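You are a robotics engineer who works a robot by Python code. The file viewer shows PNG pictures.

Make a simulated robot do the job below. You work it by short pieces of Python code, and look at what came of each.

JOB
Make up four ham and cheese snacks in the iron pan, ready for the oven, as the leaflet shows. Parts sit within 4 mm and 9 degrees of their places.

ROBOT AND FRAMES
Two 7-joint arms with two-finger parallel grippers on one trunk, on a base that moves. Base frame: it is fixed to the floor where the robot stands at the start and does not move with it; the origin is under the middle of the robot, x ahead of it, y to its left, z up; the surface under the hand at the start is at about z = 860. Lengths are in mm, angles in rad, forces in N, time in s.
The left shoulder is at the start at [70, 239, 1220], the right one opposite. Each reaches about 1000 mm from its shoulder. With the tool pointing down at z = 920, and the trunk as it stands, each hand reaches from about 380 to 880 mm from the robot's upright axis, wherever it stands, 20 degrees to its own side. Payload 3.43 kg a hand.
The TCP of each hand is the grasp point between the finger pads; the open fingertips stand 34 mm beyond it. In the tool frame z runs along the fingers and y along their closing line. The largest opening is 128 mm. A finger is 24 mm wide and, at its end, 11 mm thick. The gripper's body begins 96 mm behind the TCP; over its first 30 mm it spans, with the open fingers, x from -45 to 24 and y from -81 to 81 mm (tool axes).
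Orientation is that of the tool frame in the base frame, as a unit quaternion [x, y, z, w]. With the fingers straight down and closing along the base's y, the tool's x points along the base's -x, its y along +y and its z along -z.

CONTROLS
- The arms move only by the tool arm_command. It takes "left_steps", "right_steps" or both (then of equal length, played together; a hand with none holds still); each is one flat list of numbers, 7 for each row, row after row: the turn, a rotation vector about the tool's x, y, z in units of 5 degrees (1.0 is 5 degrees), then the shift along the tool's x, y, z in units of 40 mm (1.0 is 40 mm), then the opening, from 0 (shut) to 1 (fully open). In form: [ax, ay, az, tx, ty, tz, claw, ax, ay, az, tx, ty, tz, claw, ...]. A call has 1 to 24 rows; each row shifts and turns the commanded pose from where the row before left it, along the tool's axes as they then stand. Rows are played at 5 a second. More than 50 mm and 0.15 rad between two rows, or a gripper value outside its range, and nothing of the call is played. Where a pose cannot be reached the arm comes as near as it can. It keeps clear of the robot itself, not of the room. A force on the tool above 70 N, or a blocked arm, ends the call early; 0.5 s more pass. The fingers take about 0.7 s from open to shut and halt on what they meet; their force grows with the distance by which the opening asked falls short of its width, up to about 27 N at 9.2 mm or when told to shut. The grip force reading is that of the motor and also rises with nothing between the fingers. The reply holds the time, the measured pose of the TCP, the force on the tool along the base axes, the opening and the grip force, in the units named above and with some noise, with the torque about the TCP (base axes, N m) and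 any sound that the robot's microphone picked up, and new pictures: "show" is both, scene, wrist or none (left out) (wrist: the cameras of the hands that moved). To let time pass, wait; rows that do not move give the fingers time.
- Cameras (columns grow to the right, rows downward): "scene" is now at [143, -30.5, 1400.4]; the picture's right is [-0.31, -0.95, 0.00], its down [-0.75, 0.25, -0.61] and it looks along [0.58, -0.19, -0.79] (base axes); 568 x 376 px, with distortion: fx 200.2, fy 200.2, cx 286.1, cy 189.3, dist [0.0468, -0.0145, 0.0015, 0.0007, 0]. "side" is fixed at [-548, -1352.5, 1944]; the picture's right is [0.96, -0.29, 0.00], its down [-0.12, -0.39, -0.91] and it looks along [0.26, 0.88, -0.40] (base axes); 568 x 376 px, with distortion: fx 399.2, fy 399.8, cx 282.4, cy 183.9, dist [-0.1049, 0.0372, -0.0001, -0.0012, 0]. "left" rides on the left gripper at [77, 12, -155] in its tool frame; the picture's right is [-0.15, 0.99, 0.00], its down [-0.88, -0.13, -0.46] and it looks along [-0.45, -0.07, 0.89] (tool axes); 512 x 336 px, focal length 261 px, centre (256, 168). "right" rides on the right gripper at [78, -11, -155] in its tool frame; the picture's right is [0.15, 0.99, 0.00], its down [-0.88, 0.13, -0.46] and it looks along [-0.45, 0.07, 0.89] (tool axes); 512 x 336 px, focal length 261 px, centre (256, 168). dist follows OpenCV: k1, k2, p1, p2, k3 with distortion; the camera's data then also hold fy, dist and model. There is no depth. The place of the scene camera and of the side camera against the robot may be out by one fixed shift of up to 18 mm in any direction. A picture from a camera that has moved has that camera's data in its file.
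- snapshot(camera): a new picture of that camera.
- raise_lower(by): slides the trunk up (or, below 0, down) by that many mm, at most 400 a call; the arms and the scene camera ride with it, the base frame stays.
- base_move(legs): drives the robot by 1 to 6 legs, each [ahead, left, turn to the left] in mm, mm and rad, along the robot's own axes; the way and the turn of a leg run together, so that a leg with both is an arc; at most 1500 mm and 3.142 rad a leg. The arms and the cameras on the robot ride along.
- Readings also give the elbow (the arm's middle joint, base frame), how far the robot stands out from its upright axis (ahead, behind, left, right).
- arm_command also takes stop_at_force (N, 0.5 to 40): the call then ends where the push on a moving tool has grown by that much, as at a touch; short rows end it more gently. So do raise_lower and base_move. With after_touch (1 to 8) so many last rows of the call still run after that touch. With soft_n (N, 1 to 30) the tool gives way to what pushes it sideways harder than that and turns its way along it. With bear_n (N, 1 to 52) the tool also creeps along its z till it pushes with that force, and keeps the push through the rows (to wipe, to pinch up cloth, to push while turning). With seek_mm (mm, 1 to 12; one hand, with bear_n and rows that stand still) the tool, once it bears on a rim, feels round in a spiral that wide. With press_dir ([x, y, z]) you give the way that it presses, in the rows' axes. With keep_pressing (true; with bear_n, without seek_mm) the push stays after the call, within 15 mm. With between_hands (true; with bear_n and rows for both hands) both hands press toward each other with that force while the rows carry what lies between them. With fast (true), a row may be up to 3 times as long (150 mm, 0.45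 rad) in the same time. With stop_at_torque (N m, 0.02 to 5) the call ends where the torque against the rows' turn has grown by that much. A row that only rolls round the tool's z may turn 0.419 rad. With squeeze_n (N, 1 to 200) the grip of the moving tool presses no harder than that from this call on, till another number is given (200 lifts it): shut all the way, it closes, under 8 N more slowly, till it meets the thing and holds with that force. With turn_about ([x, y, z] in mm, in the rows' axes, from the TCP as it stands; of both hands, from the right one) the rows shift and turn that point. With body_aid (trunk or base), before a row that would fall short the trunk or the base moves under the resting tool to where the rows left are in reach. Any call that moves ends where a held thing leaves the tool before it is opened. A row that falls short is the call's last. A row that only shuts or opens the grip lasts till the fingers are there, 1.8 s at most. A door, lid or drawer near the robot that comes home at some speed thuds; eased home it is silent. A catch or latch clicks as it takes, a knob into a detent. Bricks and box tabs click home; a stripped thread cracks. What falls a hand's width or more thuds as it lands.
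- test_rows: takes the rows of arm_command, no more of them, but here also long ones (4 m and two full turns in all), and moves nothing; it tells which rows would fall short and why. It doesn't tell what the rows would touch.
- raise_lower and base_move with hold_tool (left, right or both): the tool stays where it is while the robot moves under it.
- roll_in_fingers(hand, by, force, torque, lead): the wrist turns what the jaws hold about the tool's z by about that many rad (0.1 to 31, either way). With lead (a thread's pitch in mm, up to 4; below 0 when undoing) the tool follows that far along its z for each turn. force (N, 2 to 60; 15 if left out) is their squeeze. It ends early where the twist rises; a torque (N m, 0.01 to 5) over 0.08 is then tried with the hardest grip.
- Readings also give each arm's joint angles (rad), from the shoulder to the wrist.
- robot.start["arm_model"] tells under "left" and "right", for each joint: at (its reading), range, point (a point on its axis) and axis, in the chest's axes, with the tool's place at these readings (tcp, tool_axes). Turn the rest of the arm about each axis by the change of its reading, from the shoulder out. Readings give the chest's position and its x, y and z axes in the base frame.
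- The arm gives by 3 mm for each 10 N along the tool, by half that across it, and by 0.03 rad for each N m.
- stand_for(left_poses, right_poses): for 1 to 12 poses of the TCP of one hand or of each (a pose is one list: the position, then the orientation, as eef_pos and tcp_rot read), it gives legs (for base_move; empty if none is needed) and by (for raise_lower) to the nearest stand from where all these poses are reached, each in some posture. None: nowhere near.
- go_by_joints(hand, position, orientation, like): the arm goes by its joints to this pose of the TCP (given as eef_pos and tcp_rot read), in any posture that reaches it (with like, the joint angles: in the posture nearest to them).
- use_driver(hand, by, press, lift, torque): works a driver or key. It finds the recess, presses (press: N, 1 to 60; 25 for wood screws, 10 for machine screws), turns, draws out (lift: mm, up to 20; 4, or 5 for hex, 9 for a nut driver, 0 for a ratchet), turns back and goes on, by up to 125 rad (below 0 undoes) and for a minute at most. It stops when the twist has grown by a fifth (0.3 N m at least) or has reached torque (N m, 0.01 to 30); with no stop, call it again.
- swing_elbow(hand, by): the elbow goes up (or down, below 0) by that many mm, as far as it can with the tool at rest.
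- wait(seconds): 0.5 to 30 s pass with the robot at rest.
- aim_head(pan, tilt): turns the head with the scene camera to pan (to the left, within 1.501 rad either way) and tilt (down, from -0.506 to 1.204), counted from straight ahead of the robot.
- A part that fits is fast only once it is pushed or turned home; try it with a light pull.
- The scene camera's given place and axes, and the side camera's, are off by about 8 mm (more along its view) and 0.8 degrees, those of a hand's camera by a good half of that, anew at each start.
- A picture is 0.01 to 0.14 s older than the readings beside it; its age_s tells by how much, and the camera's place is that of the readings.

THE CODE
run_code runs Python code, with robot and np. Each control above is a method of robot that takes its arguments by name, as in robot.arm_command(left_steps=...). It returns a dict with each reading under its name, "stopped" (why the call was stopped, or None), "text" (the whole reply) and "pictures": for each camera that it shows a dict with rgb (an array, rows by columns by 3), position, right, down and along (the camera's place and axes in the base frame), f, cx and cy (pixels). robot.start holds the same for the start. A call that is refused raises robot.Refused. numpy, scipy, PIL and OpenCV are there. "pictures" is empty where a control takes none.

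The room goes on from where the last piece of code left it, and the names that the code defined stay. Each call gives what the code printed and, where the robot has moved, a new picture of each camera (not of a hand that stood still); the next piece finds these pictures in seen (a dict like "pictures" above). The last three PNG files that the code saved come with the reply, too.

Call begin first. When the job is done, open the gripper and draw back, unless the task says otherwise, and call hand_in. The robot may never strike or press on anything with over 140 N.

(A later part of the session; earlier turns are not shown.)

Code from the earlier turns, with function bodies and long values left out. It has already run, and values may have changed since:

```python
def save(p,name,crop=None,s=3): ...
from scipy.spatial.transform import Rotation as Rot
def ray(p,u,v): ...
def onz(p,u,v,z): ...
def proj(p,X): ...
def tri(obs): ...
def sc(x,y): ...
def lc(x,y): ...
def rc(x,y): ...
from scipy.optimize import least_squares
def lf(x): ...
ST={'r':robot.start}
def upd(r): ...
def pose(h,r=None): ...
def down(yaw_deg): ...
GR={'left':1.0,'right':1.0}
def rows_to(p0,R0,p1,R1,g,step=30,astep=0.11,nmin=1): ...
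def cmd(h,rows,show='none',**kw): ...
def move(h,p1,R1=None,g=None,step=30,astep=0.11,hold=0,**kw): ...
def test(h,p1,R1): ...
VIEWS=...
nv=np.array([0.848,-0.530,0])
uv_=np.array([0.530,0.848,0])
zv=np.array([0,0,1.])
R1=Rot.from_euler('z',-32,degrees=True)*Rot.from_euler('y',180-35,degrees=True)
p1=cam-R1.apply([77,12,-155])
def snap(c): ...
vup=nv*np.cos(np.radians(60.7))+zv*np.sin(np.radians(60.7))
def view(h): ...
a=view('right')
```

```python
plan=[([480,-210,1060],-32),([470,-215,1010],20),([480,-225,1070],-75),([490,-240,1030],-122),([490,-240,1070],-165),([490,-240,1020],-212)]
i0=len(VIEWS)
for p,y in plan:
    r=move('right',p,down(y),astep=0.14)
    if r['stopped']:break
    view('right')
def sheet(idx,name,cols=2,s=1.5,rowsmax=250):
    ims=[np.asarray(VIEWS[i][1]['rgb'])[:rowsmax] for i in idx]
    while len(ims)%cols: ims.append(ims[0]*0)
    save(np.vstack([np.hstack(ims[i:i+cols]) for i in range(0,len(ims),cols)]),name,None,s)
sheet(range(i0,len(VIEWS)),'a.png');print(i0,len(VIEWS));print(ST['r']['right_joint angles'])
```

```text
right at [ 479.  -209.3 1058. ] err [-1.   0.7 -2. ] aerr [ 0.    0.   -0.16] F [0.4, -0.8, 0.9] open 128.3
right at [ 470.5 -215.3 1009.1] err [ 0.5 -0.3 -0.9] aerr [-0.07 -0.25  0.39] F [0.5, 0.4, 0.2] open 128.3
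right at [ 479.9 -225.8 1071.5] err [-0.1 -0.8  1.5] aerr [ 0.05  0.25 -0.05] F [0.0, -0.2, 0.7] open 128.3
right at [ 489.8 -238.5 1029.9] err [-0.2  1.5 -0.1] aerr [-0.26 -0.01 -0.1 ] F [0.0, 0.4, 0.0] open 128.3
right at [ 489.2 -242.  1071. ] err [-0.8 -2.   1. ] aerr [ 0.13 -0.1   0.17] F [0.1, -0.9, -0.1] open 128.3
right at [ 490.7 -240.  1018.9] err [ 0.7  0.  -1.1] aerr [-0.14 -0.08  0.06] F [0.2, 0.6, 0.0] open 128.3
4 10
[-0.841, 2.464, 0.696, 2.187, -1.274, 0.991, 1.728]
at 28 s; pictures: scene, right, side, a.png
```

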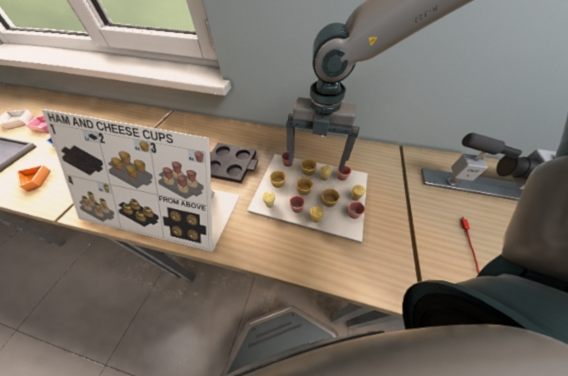

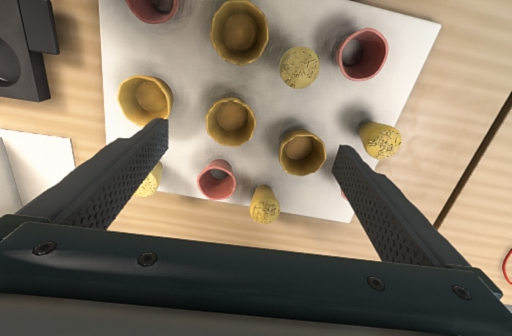

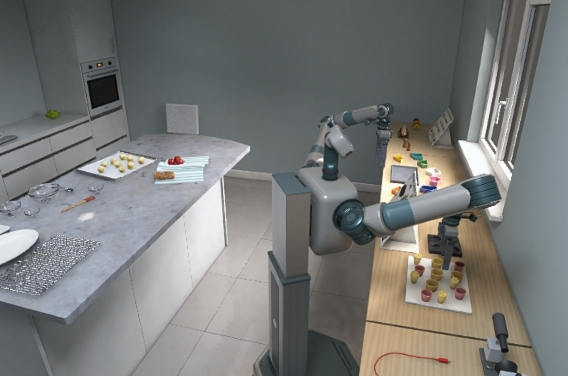

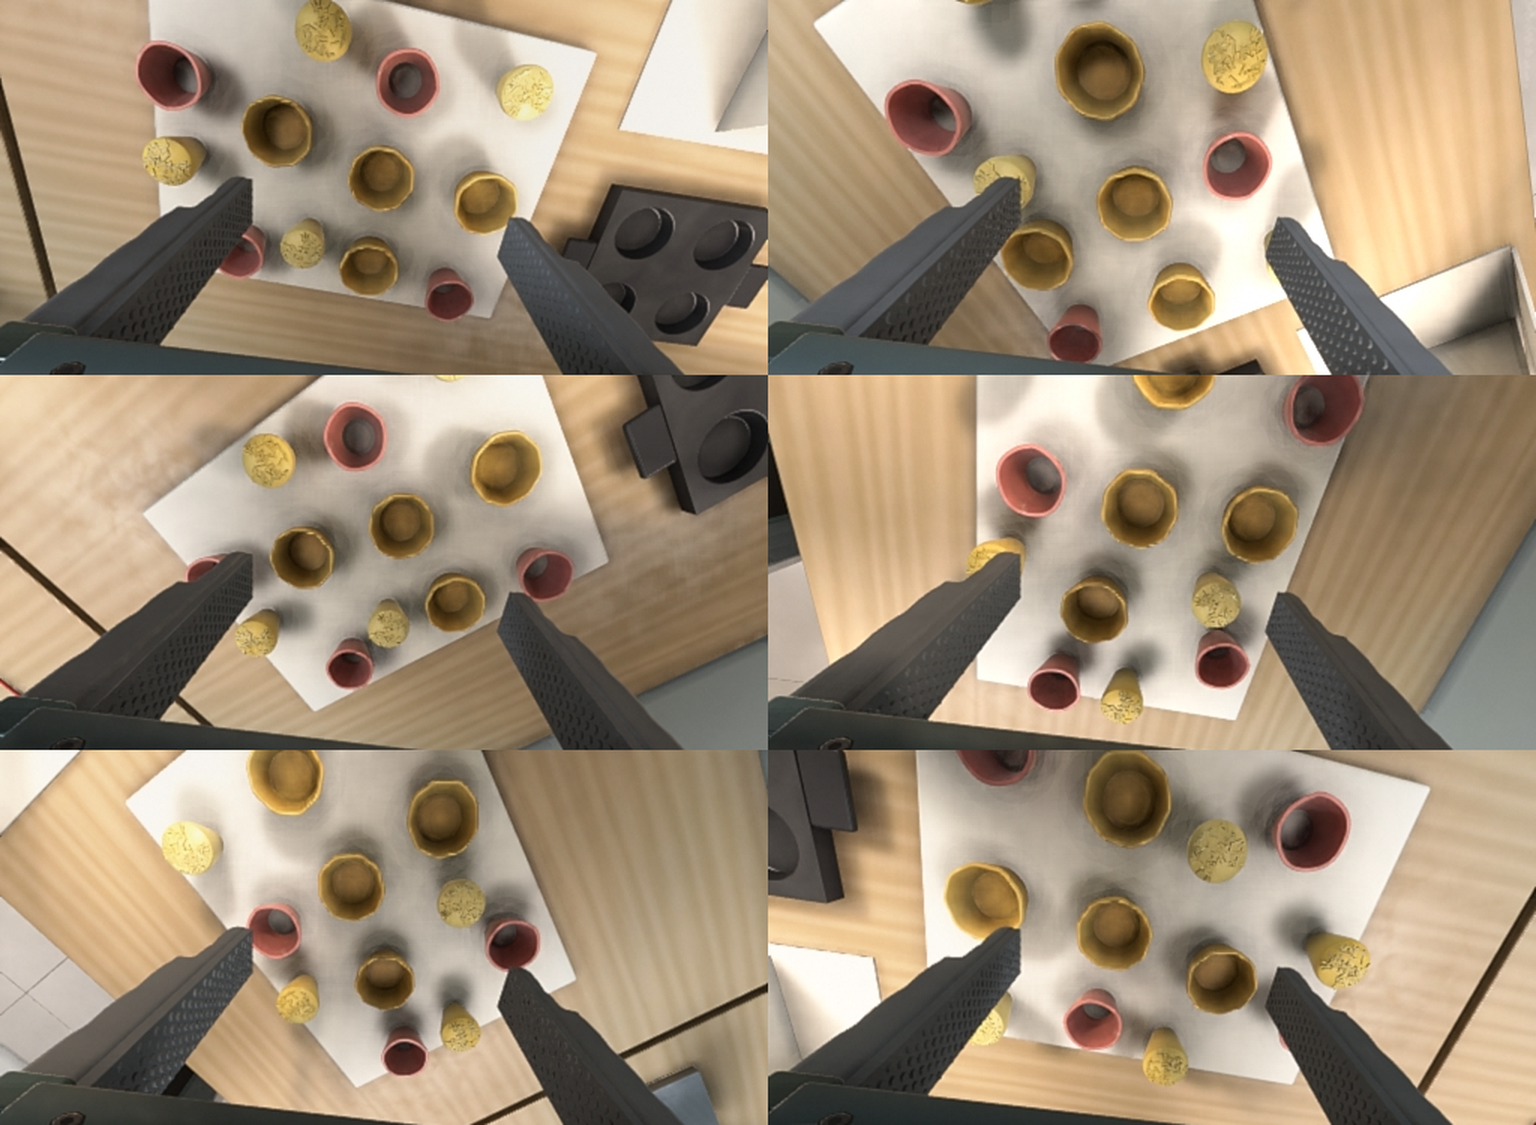

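```python
man={4:dict(NL=(596,52),FL=(489,318),P1=(486,202),P2=(381,177),P3=(278,130),P4=(369,266),H1=(408,81),H2=(169,74),H4=(449,300),C1=(527,92),C3=(167,161),C4=(303,246)),
5:dict(FR=(814,22),P3=(1100,71),P2=(1135,204),P1=(1182,300),H3=(923,118),H1=(1238,166),C2=(1235,59)),
6:dict(NR=(143,514),FR=(315,711),FL=(608,561),H1=(355,436),P1=(506,467),P2=(402,526),P3=(302,558),P4=(455,603),H4=(546,575),H3=(349,667),C2=(268,461),C4=(388,630),C3=(254,639)),
7:dict(NR=(977,679),FR=(1235,720),H1=(1030,481),P2=(1140,508),P4=(1260,524),P3=(1094,611),C4=(1217,605),H3=(1222,666),H2=(1053,690),C3=(1121,705)),
8:dict(NL=(126,802),NR=(357,1087),FR=(576,980),C1=(189,848),P4=(443,818),P2=(351,887),P3=(385,983),H3=(513,945),H2=(405,1057),C4=(461,904),C2=(297,1002),C3=(460,1034)),
9:dict(FR=(1430,789),NR=(1293,1084),H3=(1314,831),C4=(1217,852),P2=(1114,934),P3=(1223,980),H1=(1092,1027),C2=(1165,1066),C3=(1344,964))}
OBS=[]
for i,d in man.items():
    k=i-4
    for n,(x,y) in d.items(): OBS.append((i,n,(x-768*(k%2))/1.5-0.5,(y-375*(k//2))/1.5-0.5))
def corr(p,c):
    M=np.stack([p['right'],p['down'],p['along']],1)
    U,_,Vt=np.linalg.svd(M);M=U@Vt
    M2=M@Rot.from_rotvec(c[3:6]).as_matrix()
    q=dict(p);q['position']=np.array(p['position'])+M@c[:3];q['right'],q['down'],q['along']=M2.T
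    if len(c)>6:q['f']=p['f']*(1+c[6])
    return q
names=sorted({o[1] for o in OBS})
X0=np.array([tri([(VIEWS[i][1],u,v) for i,m,u,v in OBS if m==n])[0] for n in names])
def res(x):
    c=x[:6];X=x[6:].reshape(-1,3);cams={i:corr(VIEWS[i][1],c) for i in man}
    return np.r_[np.concatenate([proj(cams[i],X[names.index(n)])[0]-(u,v) for i,n,u,v in OBS]),c[:3]/5*0.5,c[3:]/0.01*0.5]
x0=np.r_[np.zeros(6),X0.ravel()]
print('rms0',res(x0).std())
r=least_squares(res,x0,x_scale='jac');print('rms',r.fun.std(),r.x[:3],np.degrees(r.x[3:6]))
CAL=r.x[:6].copy();PT={n:X for n,X in zip(names,r.x[6:].reshape(-1,3))}
for n in names:print(n,PT[n])
for i in man:
    h,a,(p,R)=VIEWS[i]
    print(i,R.inv().apply(a['position']-p),R.inv().apply(a['along'])*100,np.mean([r.fun[2*k:2*k+2] for k,o in enumerate(OBS) if o[0]==i],0))
```

```text
rms0 1.3439473930666495
rms 0.536082080332535 [ 0.83  5.65 -2.42] [-0.12  0.21  0.14]
C1 [473.35 -96.98 926.15]
C2 [ 384.06 -207.35  928.15]
C3 [ 411.58 -354.24  925.  ]
C4 [ 516.19 -297.65  925.36]
FL [ 681.07 -175.22  884.4 ]
FR [ 490.69 -444.06  883.84]
H1 [ 434.26 -168.92  918.91]
H2 [ 363.27 -320.44  916.7 ]
H3 [ 502.25 -356.54  915.38]
H4 [ 617.17 -203.21  921.13]
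NL [476.16 -29.3  883.8 ]
NR [ 284.95 -299.6   883.72]
P1 [ 546.26 -143.98  909.35]
P2 [ 491.76 -214.62  911.4 ]
P3 [ 426.68 -272.09  910.9 ]
P4 [ 565.34 -259.9   904.74]
4 [  78.17  -12.37 -153.88] [-44.96   6.7   89.08] [ 0.38 -0.15]
5 [  78.66  -10.49 -154.81] [-45.01   6.77  89.04] [-0.3  -0.28]
6 [  78.3   -12.08 -153.3 ] [-45.15   6.35  89.01] [0.39 0.17]
7 [  75.55  -12.01 -154.42] [-44.83   6.82  89.13] [-0.58  0.41]
8 [  75.99  -11.24 -153.36] [-44.97   6.67  89.07] [ 0.24 -0.09]
9 [  76.87  -10.02 -154.72] [-45.19   6.73  88.96] [-0.34 -0.11]
at 28 s; pictures: none, as the robot has not moved
```

```python
def tilt(yaw,ax,ay): return down(yaw)*Rot.from_euler('xy',[ax,ay],degrees=True)
i0=len(VIEWS)
plan=[([480,-220,1060],down(-120)),([470,-230,1040],tilt(-32,0,22)),([460,-190,1030],tilt(-32,0,-22)),([480,-220,1040],tilt(-32,22,0)),([470,-200,1040],tilt(-32,-20,0))]
for k,(p,R) in enumerate(plan):
    r=move('right',p,R,astep=0.14)
    if r['stopped']:break
    if k: view('right')
sheet(range(i0,len(VIEWS)),'a.png');print(i0,len(VIEWS));print(ST['r']['right_joint angles'])
```

```text
right at [ 479.2 -220.5 1059.5] err [-0.8 -0.5 -0.5] aerr [ 0.   -0.   -0.25] F [0.4, 0.2, -0.5] open 128.3
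right at [ 470.9 -229.2 1040.7] err [0.9 0.8 0.7] aerr [-0.06 -0.18  0.33] F [0.2, 0.1, -0.6] open 128.3
right at [ 458.7 -189.6 1029.1] err [-1.3  0.4 -0.9] aerr [ 0.35 -0.3   0.02] F [-0.2, 0.1, 0.9] open 128.3
right at [ 479.8 -219.9 1039.5] err [-0.2  0.1 -0.5] aerr [-0.14  0.2  -0.08] F [0.6, -0.6, 0.2] open 128.3
right at [ 469.7 -201.5 1039.6] err [-0.3 -1.5 -0.4] aerr [ 0.16  0.07 -0.06] F [-0.5, 0.0, 0.4] open 128.3
10 14
[-0.892, 2.224, 0.873, 2.375, -1.499, 0.867, -1.237]
at 41 s; pictures: scene, right, side, a.png
```

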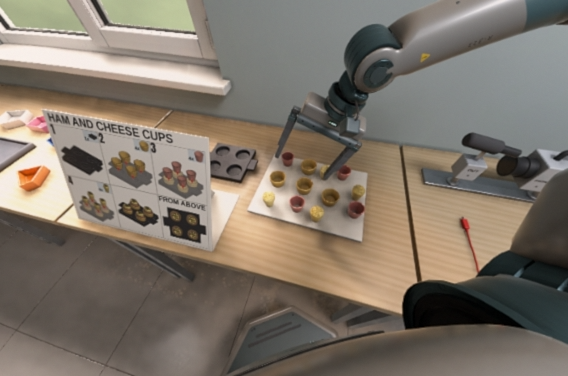

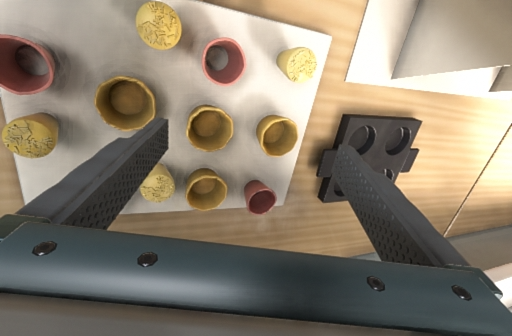

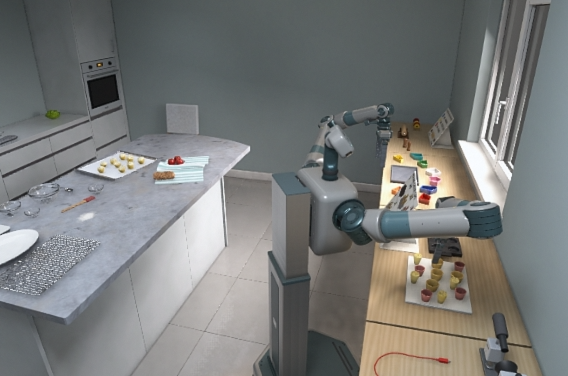

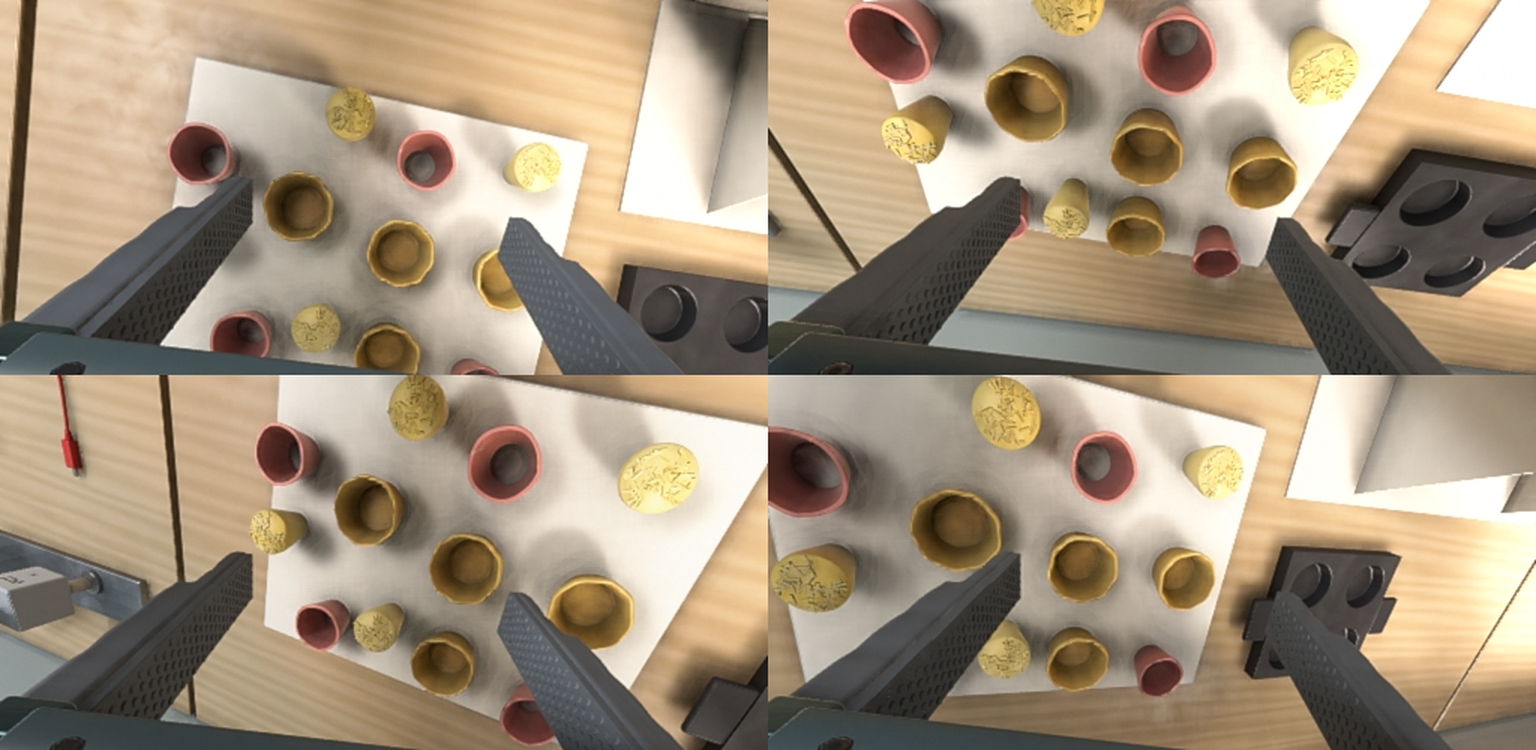

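```python
move('right',[520,-200,1060],down(0))
def V(i,c=None): return corr(VIEWS[i][1],CAL if c is None else c) if VIEWS[i][0]=='right' else VIEWS[i][1]
def sh(i,i0,x,y): k=i-i0; return (V(i),(x-768*(k%2))/1.5-.5,(y-375*(k//2))/1.5-.5)
def t3(x,y): return (V(3),x/3-.5,y/3-.5)
def nu(X): return np.array([X@nv,X@uv_,X[2]])
for n,o in dict(Wnr=[t3(1352,380),sh(4,4,644,233),sh(6,4,733,447),sh(11,10,1434,202),sh(10,10,668,313)],
   Wnl=[sh(4,4,724,243),sh(13,10,1365,585),(V(2),267,160)],Wfl=[t3(1421,547),sh(4,4,682,314),sh(11,10,1454,271)],Wfr=[t3(1277,529),sh(11,10,1380,261)],
   lbase=[t3(1306,167),sh(4,4,619,129),sh(10,10,620,210),sh(13,10,1284,496),sh(9,4,875,957)],
   ltop=[(V(0),188.7,172.7),(V(2),217,114)]).items():
    X,e=tri(o);print(n,X,nu(X),e)
save(VIEWS[2][1],'a.png',(150,0,400,220),5)
```

```text
right at [ 521.2 -198.8 1061.8] err [1.2 1.2 1.8] aerr [0.11 0.46 0.23] F [0.9, -0.4, 0.0] open 128.3
Wnr [625.57 -45.55 931.08] [554.62 292.92 931.08] [ 8.38 13.31 51.63 30.29  2.85]
Wnl [682.25  49.62 888.43] [552.24 403.67 888.43] [2.47 1.28 3.14]
Wfl [765.29  15.67 878.1 ] [640.66 418.89 878.1 ] [1.26 2.53 1.35]
Wfr [722.63 -52.73 876.74] [640.74 338.27 876.74] [0.28 0.28]
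lbase [545.35 -17.14 871.47] [471.54 274.49 871.47] [1.66 0.76 4.   3.37 2.26]
ltop [ 503.06   13.37 1139.56] [ 419.51  277.96 1139.56] [0.09 0.09]
at 43 s; pictures: scene, right, side, a.png
```

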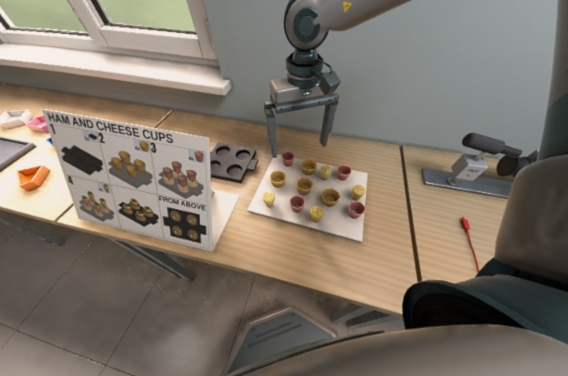

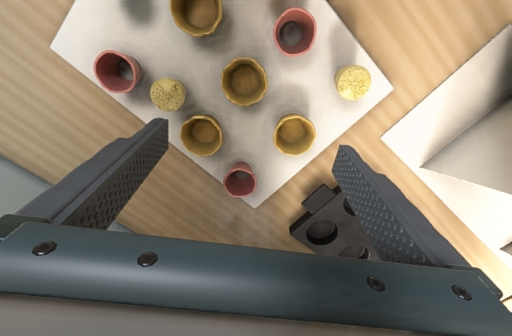

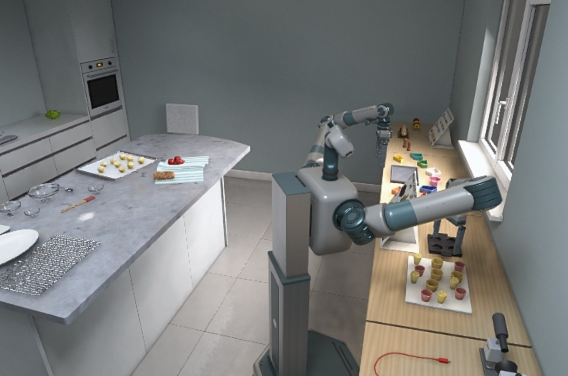

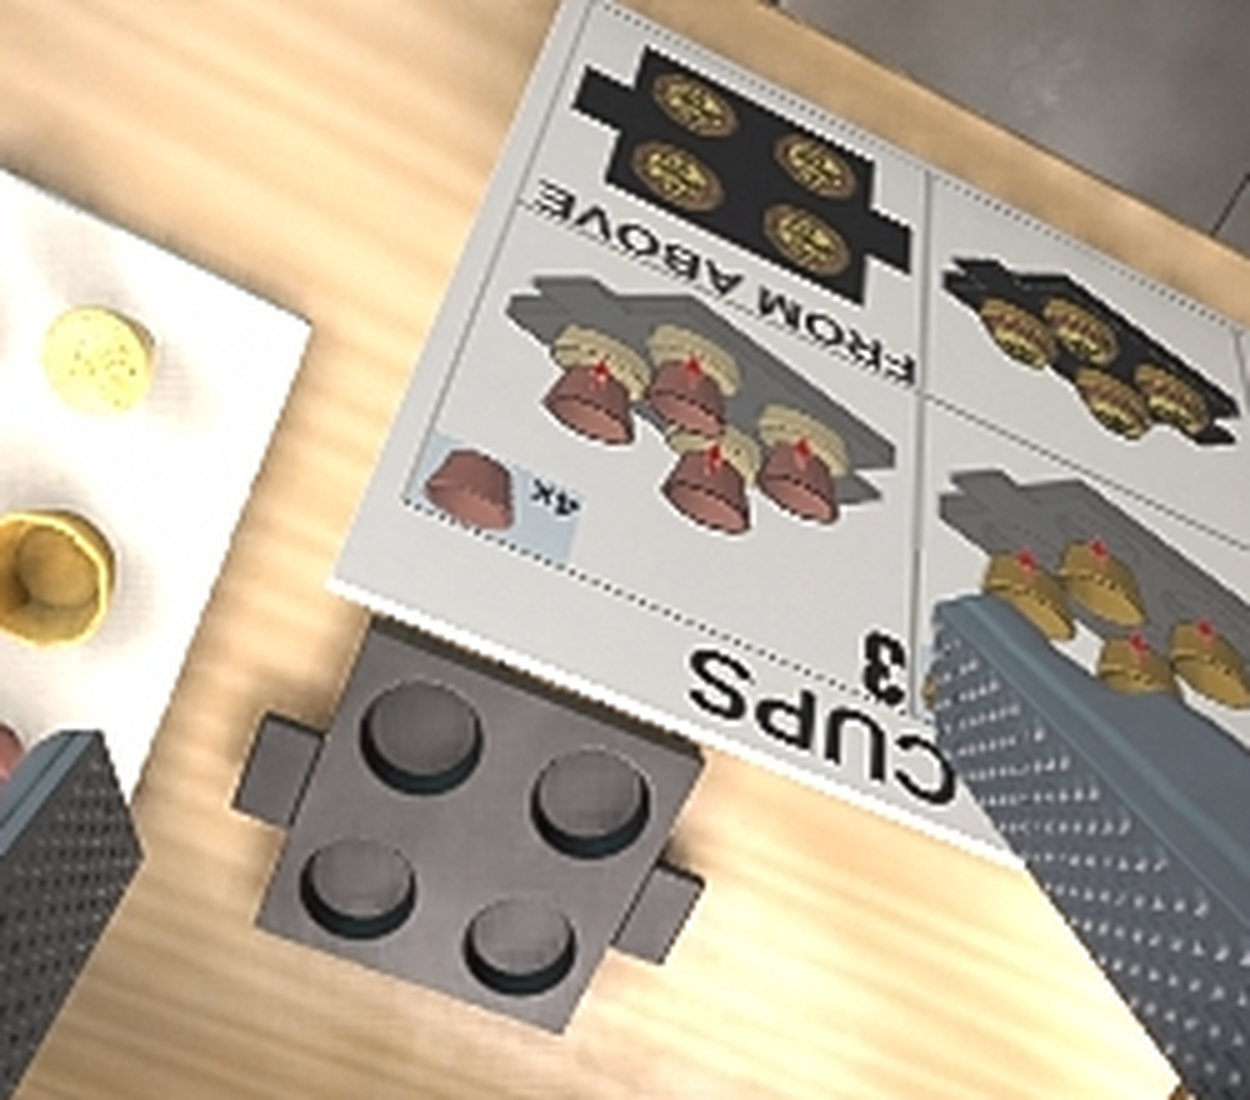

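```python
def NU(n,u,z): return nv*n+uv_*u+zv*z
i0=len(VIEWS)
move('right',NU(600,200,1020),down(30))
test('right',NU(600,360,1000),down(58))
for p,y in [(NU(600,330,1000),58),(NU(600,390,980),50),(NU(625,380,990),13),(NU(640,370,1000),-25)]:
    r=move('right',p,down(y))
    if r['stopped']:break
    view('right');print(ST['r']['right_joint angles'],ST['r']['right_elbow'])
sheet(range(i0,len(VIEWS)),'a.png');print(i0,len(VIEWS))
```

```text
right at [ 583.6 -166.4 1033. ] err [-31.2 -18.   13. ] aerr [-0.13 -0.39 -9.02] F [0.0, -0.7, -0.2] open 128.3
right hand would fall short: row 1, 2, 3, 4, 5 (row 1: joint 1, 2 at its end (1 is at the shoulder); short by 38.0 mm and 0.122 rad; another posture of the arm reaches the last pose; with body_aid the robot looks for a place from which the rows are in reach)
right at [ 585.3 -166.2 1032.6] err [ -98.4  -128.04   32.6 ] aerr [  0.53  -0.24 -36.44] F [0.8, -0.7, 1.0] open 128.3
[-1.148, 2.559, 1.112, 1.852, -1.29, 1.267, -2.372] [418.2, -453.2, 1358.1]
right at [ 586.1 -164.5 1031.1] err [-129.4  -177.22   51.1 ] aerr [  0.51  -0.27 -28.44] F [-0.6, 0.0, -0.3] open 128.3
[-1.15, 2.56, 1.112, 1.852, -1.29, 1.265, -2.37] [418.6, -449.8, 1360.2]
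right at [ 587.2 -164.  1032.3] err [-144.2  -154.99   42.3 ] aerr [ 0.63 -0.51  8.56] F [0.2, -0.5, -0.2] open 128.3
[-1.152, 2.559, 1.114, 1.848, -1.288, 1.26, -2.374] [417.3, -450.5, 1358.1]
right at [ 588.  -165.  1032.4] err [-150.82 -139.56   32.4 ] aerr [ 0.54 -0.84 46.56] F [-0.8, 0.1, -0.5] open 128.3
[-1.152, 2.559, 1.114, 1.847, -1.288, 1.26, -2.377] [417.3, -450.5, 1358.1]
14 18
at 48 s; pictures: scene, right, side, a.png
```

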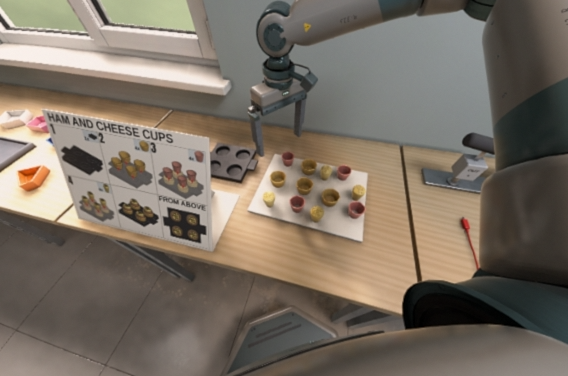

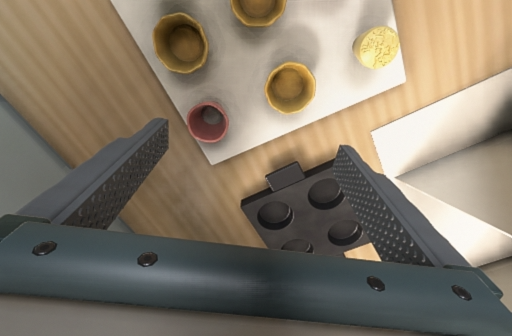

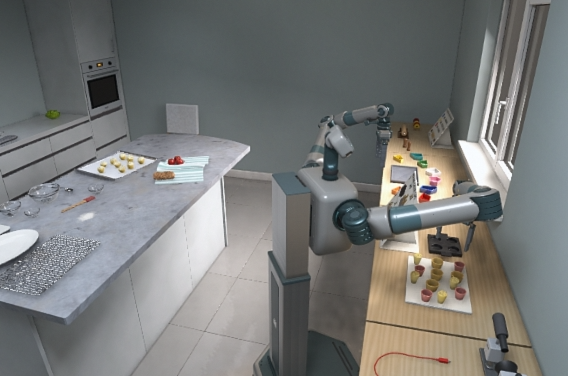

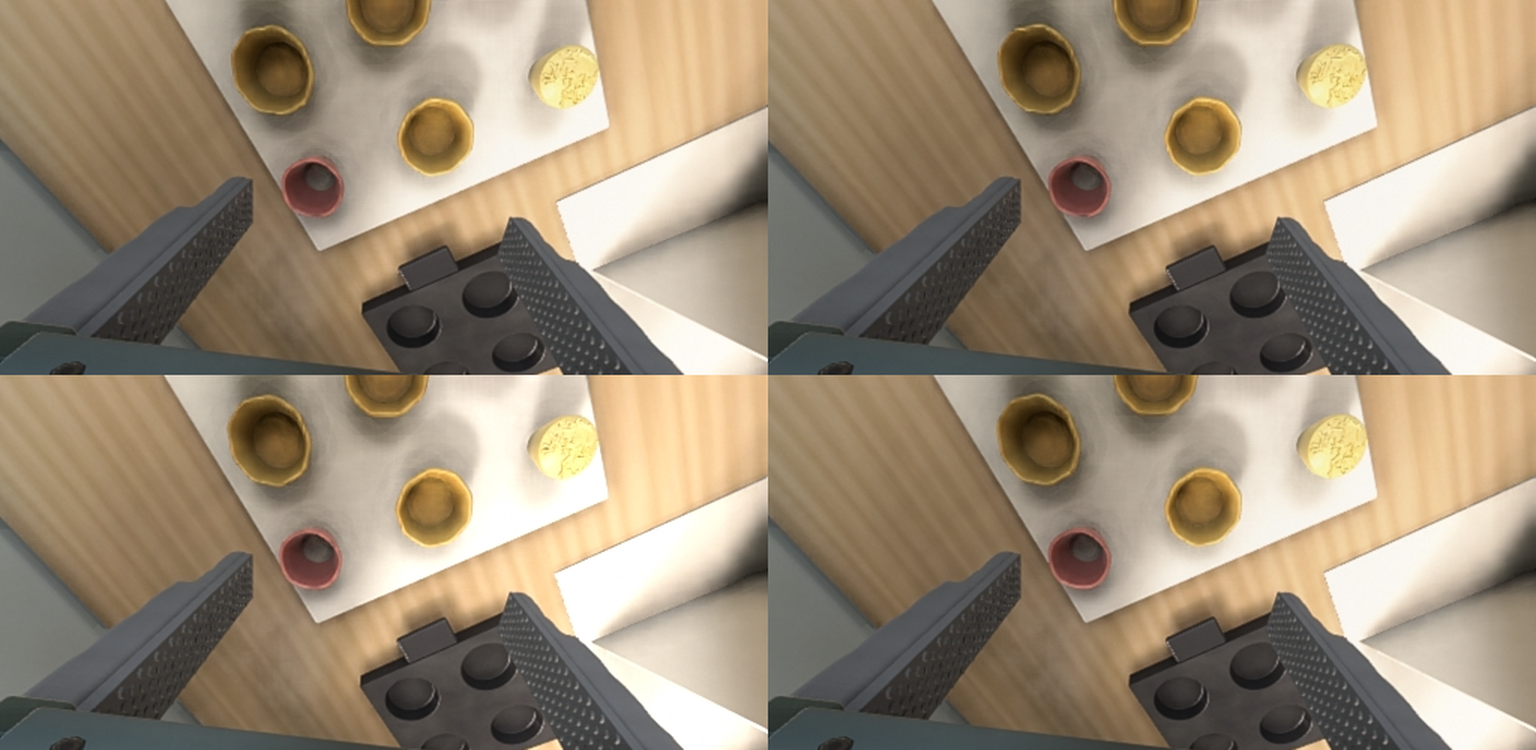

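```python
AM=robot.start['arm_model']
def fk(h,q,r=None,pts=False):
    r=r or ST['r'];m=AM[h]
    Rm=np.eye(3);t=np.zeros(3);P=[]
    for i in range(7):
        a=np.array(m['axis'][i]);a=a/np.linalg.norm(a);p=np.array(m['point'][i])
        P.append(Rm@p+t)
        Ri=Rot.from_rotvec(a*(q[i]-m['at'][i])).as_matrix()
        t=t+Rm@(p-Ri@p);Rm=Rm@Ri
    Cx=np.array(r['chest axes']).T;c=np.array(r['chest position'])
    pos=c+Cx@(Rm@np.array(m['tcp'])+t);Rt=Rot.from_matrix(Cx@Rm@np.array(m['tool_axes']).T)
    if pts:return pos,Rt,np.array([c+Cx@p for p in P])
    return pos,Rt
q=ST['r']['right_joint angles'];p,R,PP=fk('right',q,pts=True);print(p,pose('right')[0],R.as_quat(),PP)
def ik(h,p,R,q0,w=0.0):
    lo,hi=np.array(AM[h]['range']).T
    def f(q):
        pp,RR=fk(h,q);return np.r_[(pp-p)/100,(RR*R.inv()).as_rotvec()*3,w*(q-(lo+hi)/2)/(hi-lo)]
    r=least_squares(f,np.clip(q0,lo+1e-3,hi-1e-3),bounds=(lo,hi),max_nfev=60)
    return r.x,np.linalg.norm(r.fun[:6])
rng=np.random.default_rng(0);lo,hi=np.array(AM['right']['range']).T
for nm,p,R in [('pan',NU(635,410,935),down(13)),('board',np.array([490,-230,940.]),down(0))]:
    sols=[]
    for k in range(25):
        q,e=ik('right',p,R,rng.uniform(lo,hi),0.02)
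        if e<0.01 and not any(np.abs(q-s).max()<0.3 for s in sols):
            sols.append(q);print(nm,q,'margin',np.minimum(q-lo,hi-q).min().round(2),'elbow',fk('right',q,pts=True)[2][3])
```

```text
[ 584.04 -162.29 1033.18] [ 588.1 -165.  1032.3] [-0.19  0.98  0.01  0.01] [[  70.1  -160.8  1218.26]
 [  70.11 -237.   1218.41]
 [ 168.2  -307.67 1262.09]
 [ 417.56 -447.99 1357.55]
 [ 490.03 -364.82 1335.29]
 [ 581.24 -165.65 1269.14]
 [ 581.82 -164.82 1214.15]]
pan [ 1.61 -0.01 -1.86  0.8   1.8  -1.39  0.56] margin 0.39 elbow [ 498.24 -201.47 1224.27]
pan [ 1.55  0.   -1.69  0.8  -1.5   1.46 -2.57] margin 0.4 elbow [ 498.38 -205.65 1204.43]
pan [ 1.27 -0.08 -0.89  0.8   0.84 -1.81  0.45] margin 0.19 elbow [ 482.08 -178.35 1111.48]
board [-0.97  2.56  0.59  2.17  1.71 -0.8   1.28] margin 0.0 elbow [ 388.56 -456.01 1406.1 ]
board [-0.96  2.57  0.58  2.17 -1.43  0.8  -1.86] margin 0.0 elbow [ 388.64 -454.96 1407.17]
board [ 1.22  0.85 -1.25  2.17  1.41 -1.74  1.27] margin 0.26 elbow [ 361.39 -538.22 1123.44]
board [ 1.72  0.85 -1.89  2.17 -1.61  1.34 -1.83] margin 0.34 elbow [ 374.53 -538.08 1254.02]
board [ 1.87  0.8  -2.09  2.17  1.57 -1.2   1.31] margin 0.34 elbow [ 378.64 -525.62 1296.49]
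board [ 1.38  0.87 -1.45  2.17 -1.69  1.62 -1.85] margin 0.34 elbow [ 365.67 -544.21 1164.95]
at 48 s; pictures: none, as the robot has not moved
```

```python
def reach(h,p1,R1):
    p0,R0=pose(h)
    rows=rows_to(p0,R0,np.array(p1,float),R1,GR[h],40,0.14)
    if len(rows)>24: rows=rows_to(p0,R0,np.array(p1,float),R1,GR[h],1e4,10,24)
    t=robot.test_rows(**{h+'_steps':[float(x) for row in rows for x in row]})['text']
    if 'every row is in reach' not in t: raise Exception(t)
def go(h,p1,R1=None,**kw):
    reach(h,p1,R1 if R1 is not None else pose(h)[1]);r=move(h,p1,R1,**kw)
    if r['stopped']: raise Exception(r['stopped'])
    return r
go('right',[480,-300,1120],down(0))
pf=np.array([380,-480,1180.])
go('right',pf,down(-20))
q0=np.array(ST['r']['right_joint angles']);print(q0,ST['r']['right_elbow'])
for g in ([1.72,1.2,-1.89,2.17,-1.61,1.34,-1.83],[2.2,1.1,-2.3,2.2,-1.3,1.2,-1.83],[1.87,1.2,-2.09,2.17,1.57,-1.2,1.31]):
    q1,e=ik('right',pf,down(-20),np.array(g));print('target',q1,e)
    for s in np.linspace(0,1,7):
        p,R,PP=fk('right',q0+(q1-q0)*s,pts=True);print('  ',nu(p),nu(PP[3]),R.apply([0,0,1]))
```

```text
right at [ 477.9 -297.5 1118.4] err [-2.1  2.5 -1.6] aerr [ 0.11 -0.46 -0.11] F [-0.5, 0.0, 0.1] open 128.3
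right at [ 380.9 -480.3 1180.1] err [ 0.9 -0.3  0.1] aerr [ 0.    0.   -0.04] F [-0.4, 0.5, 0.3] open 128.3
[-0.4   1.71  0.92  2.12 -1.18  1.92 -2.08] [120.7, -662.4, 1288.7]
target [ 2.39  1.45 -1.85  2.11 -1.2   1.97 -2.07] 1.163604717321357e-10
   [ 572.76 -206.14 1182.37] [ 450.99 -494.76 1290.04] [ 0. -0. -1.]
   [ 569.63 -229.7  1176.69] [ 431.84 -511.75 1276.94] [ 0.01  0.02 -1.  ]
   [ 567.53 -237.29 1165.45] [ 425.88 -518.64 1256.17] [ 0.01  0.07 -1.  ]
   [ 568.05 -230.36 1156.35] [ 432.76 -515.16 1239.4 ] [ 0.01  0.1  -1.  ]
   [ 570.68 -216.31 1155.22] [ 446.73 -505.01 1235.74] [ 0.    0.1  -0.99]
   [ 574.01 -205.15 1163.77] [ 458.96 -494.38 1248.47] [-0.    0.07 -1.  ]
   [ 576.64 -205.64 1180.  ] [ 460.74 -489.71 1273.9 ] [ 0.  0. -1.]
target [ 2.66  1.44 -2.15  2.11 -1.19  1.93 -2.09] 1.2790246925841654e-09
   [ 572.76 -206.14 1182.37] [ 450.99 -494.76 1290.04] [ 0. -0. -1.]
   [ 569.39 -229.71 1174.61] [ 430.62 -512.84 1275.54] [ 0.01  0.03 -1.  ]
   [ 567.42 -234.39 1161.06] [ 425.82 -518.98 1252.99] [ 0.01  0.08 -1.  ]
   [ 568.36 -223.12 1151.38] [ 435.26 -513.5  1237.08] [ 0.01  0.12 -0.99]
   [ 571.25 -206.58 1151.78] [ 450.51 -501.95 1238.04] [-0.    0.12 -0.99]
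   [ 574.55 -197.59 1162.65] [ 459.98 -492.66 1257.29] [-0.    0.07 -1.  ]
   [ 576.64 -205.64 1180.  ] [ 453.96 -493.01 1286.79] [ 0.  0. -1.]
target [ 2.54  1.45 -2.02  2.11  1.95 -1.95  1.06] 3.498346126278647e-13
   [ 572.76 -206.14 1182.37] [ 450.99 -494.76 1290.04] [ 0. -0. -1.]
   [ 511.88  -68.13 1257.01] [ 431.12 -512.36 1276.29] [ 0.16  0.74 -0.65]
   [ 539.91  -19.39 1417.47] [ 425.68 -518.93 1254.6 ] [0.4  0.91 0.08]
   [ 667.45  -53.64 1487.42] [ 433.83 -514.46 1238.2 ] [0.75 0.51 0.42]
   [ 767.18  -84.01 1391.56] [ 448.5  -503.59 1236.85] [0.99 0.13 0.01]
   [ 723.73 -114.09 1237.87] [ 459.39 -493.61 1252.97] [ 0.73  0.05 -0.68]
   [ 576.64 -205.64 1180.  ] [ 457.18 -491.53 1280.67] [ 0.  0. -1.]
at 53 s; pictures: scene, right, side
```

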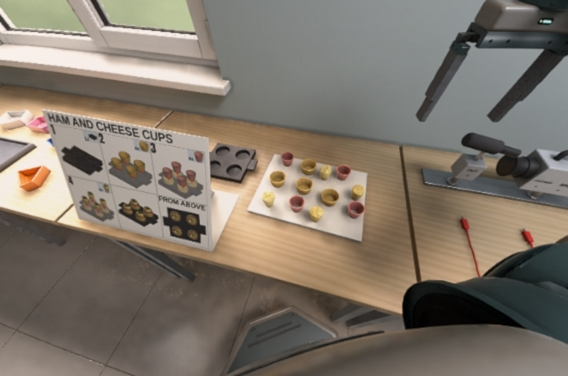

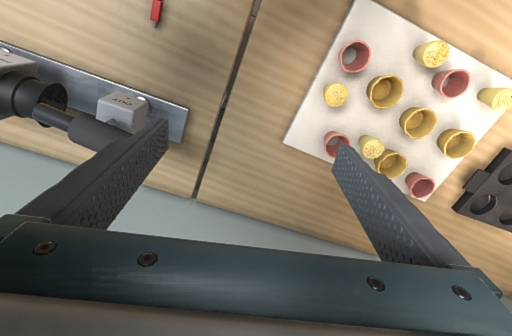

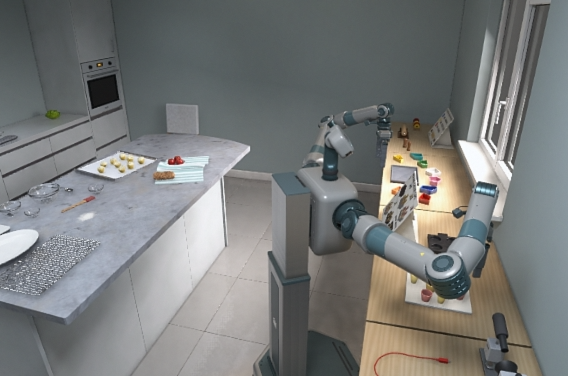

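```python
r=upd(robot.go_by_joints(hand='right',position=list(map(float,pf)),orientation=list(map(float,down(-20).as_quat())),like=[2.6,1.44,-2.08,2.11,-1.19,1.94,-2.09]))
print(r['stopped'],r['right_joint angles'],r['right_elbow'],r['right_eef_pos'])
go('right',[480,-300,1120],down(-10));print(ST['r']['right_joint angles'],ST['r']['right_elbow'])
go('right',NU(600,180,1030),down(10));print(ST['r']['right_joint angles'],ST['r']['right_elbow'])
test('right',NU(600,340,1000),down(35))
```

```text
None [2.505, 1.45, -1.965, 2.121, -1.18, 1.963, -2.066] [130.1, -662.5, 1278.9] [380.5, -480.9, 1179.2]
right at [ 480.9 -298.5 1119.9] err [ 0.9  1.5 -0.1] aerr [-0.24 -0.09 -0.21] F [1.1, -0.7, -0.6] open 128.3
[2.225, 0.977, -1.998, 2.14, -1.21, 1.501, -1.894] [288.0, -576.6, 1372.0]
right at [ 601.4 -166.3 1031.9] err [-2.8  -0.94  1.9 ] aerr [-0.21 -0.25 -0.13] F [0.4, -0.7, -0.1] open 128.3
[1.939, 0.578, -1.969, 1.792, -1.312, 1.326, -2.194] [425.5, -451.1, 1344.5]
every row is in reach
at 66 s; pictures: scene, right, side
```

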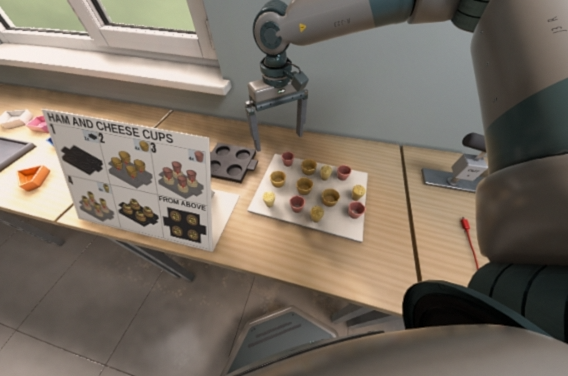

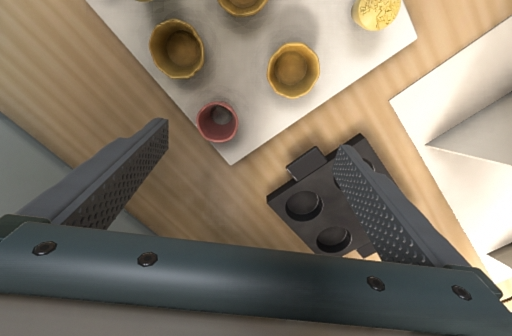

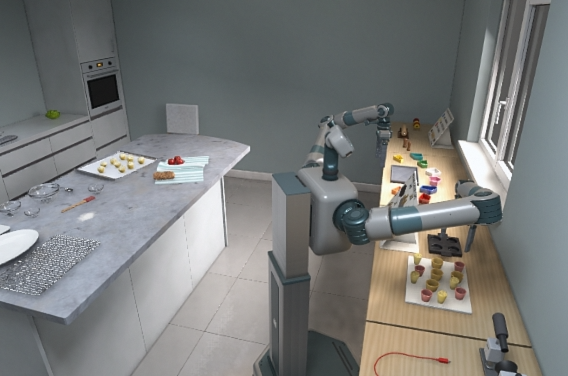

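```python
i0=len(VIEWS);view('right')
for p,y in [(NU(600,320,1000),35),(NU(595,385,970),25),(NU(635,380,990),5),(NU(640,360,1000),-35),(NU(610,300,1020),-100)]:
    r=go('right',p,down(y))
    view('right');print(ST['r']['right_joint angles'],ST['r']['right_elbow'])
sheet(range(i0,len(VIEWS)),'a.png');print(i0,len(VIEWS))
```

```text
right at [ 677.1  -46.1 1000. ] err [-1.3   0.54  0.  ] aerr [-0.07  0.22  0.38] F [-0.5, -0.6, 0.1] open 128.3
[1.799, 0.258, -1.906, 1.384, -1.299, 1.346, -2.7] [483.7, -318.6, 1304.9]
right at [710.2  10.8 968.2] err [ 1.59 -0.33 -1.8 ] aerr [0.17 0.27 0.07] F [0.4, 0.0, 0.4] open 128.3
[1.723, 0.094, -1.906, 1.138, -1.293, 1.342, -2.594] [495.8, -248.7, 1274.2]
right at [740.1 -12.6 990.2] err [0.22 1.71 0.2 ] aerr [ 0.22  0.24 -0.07] F [0.6, 0.3, -0.5] open 128.3
[1.738, 0.094, -1.909, 1.014, -1.251, 1.389, -2.365] [492.4, -249.9, 1280.8]
right at [734.7 -34.8 999.7] err [ 1.18 -0.88 -0.3 ] aerr [-0.22  0.07  0.09] F [0.6, -0.2, -1.2] open 128.3
[1.789, 0.134, -1.979, 1.084, -1.197, 1.351, -1.669] [490.6, -263.9, 1300.4]
right at [ 675.1  -68.4 1018.9] err [-1.18  0.5  -1.1 ] aerr [-0.03 -0.32 -0.3 ] F [0.8, 0.1, -0.5] open 128.3
[1.967, 0.25, -2.142, 1.431, -1.101, 1.196, -0.412] [467.1, -318.1, 1366.9]
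18 24
at 78 s; pictures: scene, right, side, a.png
```

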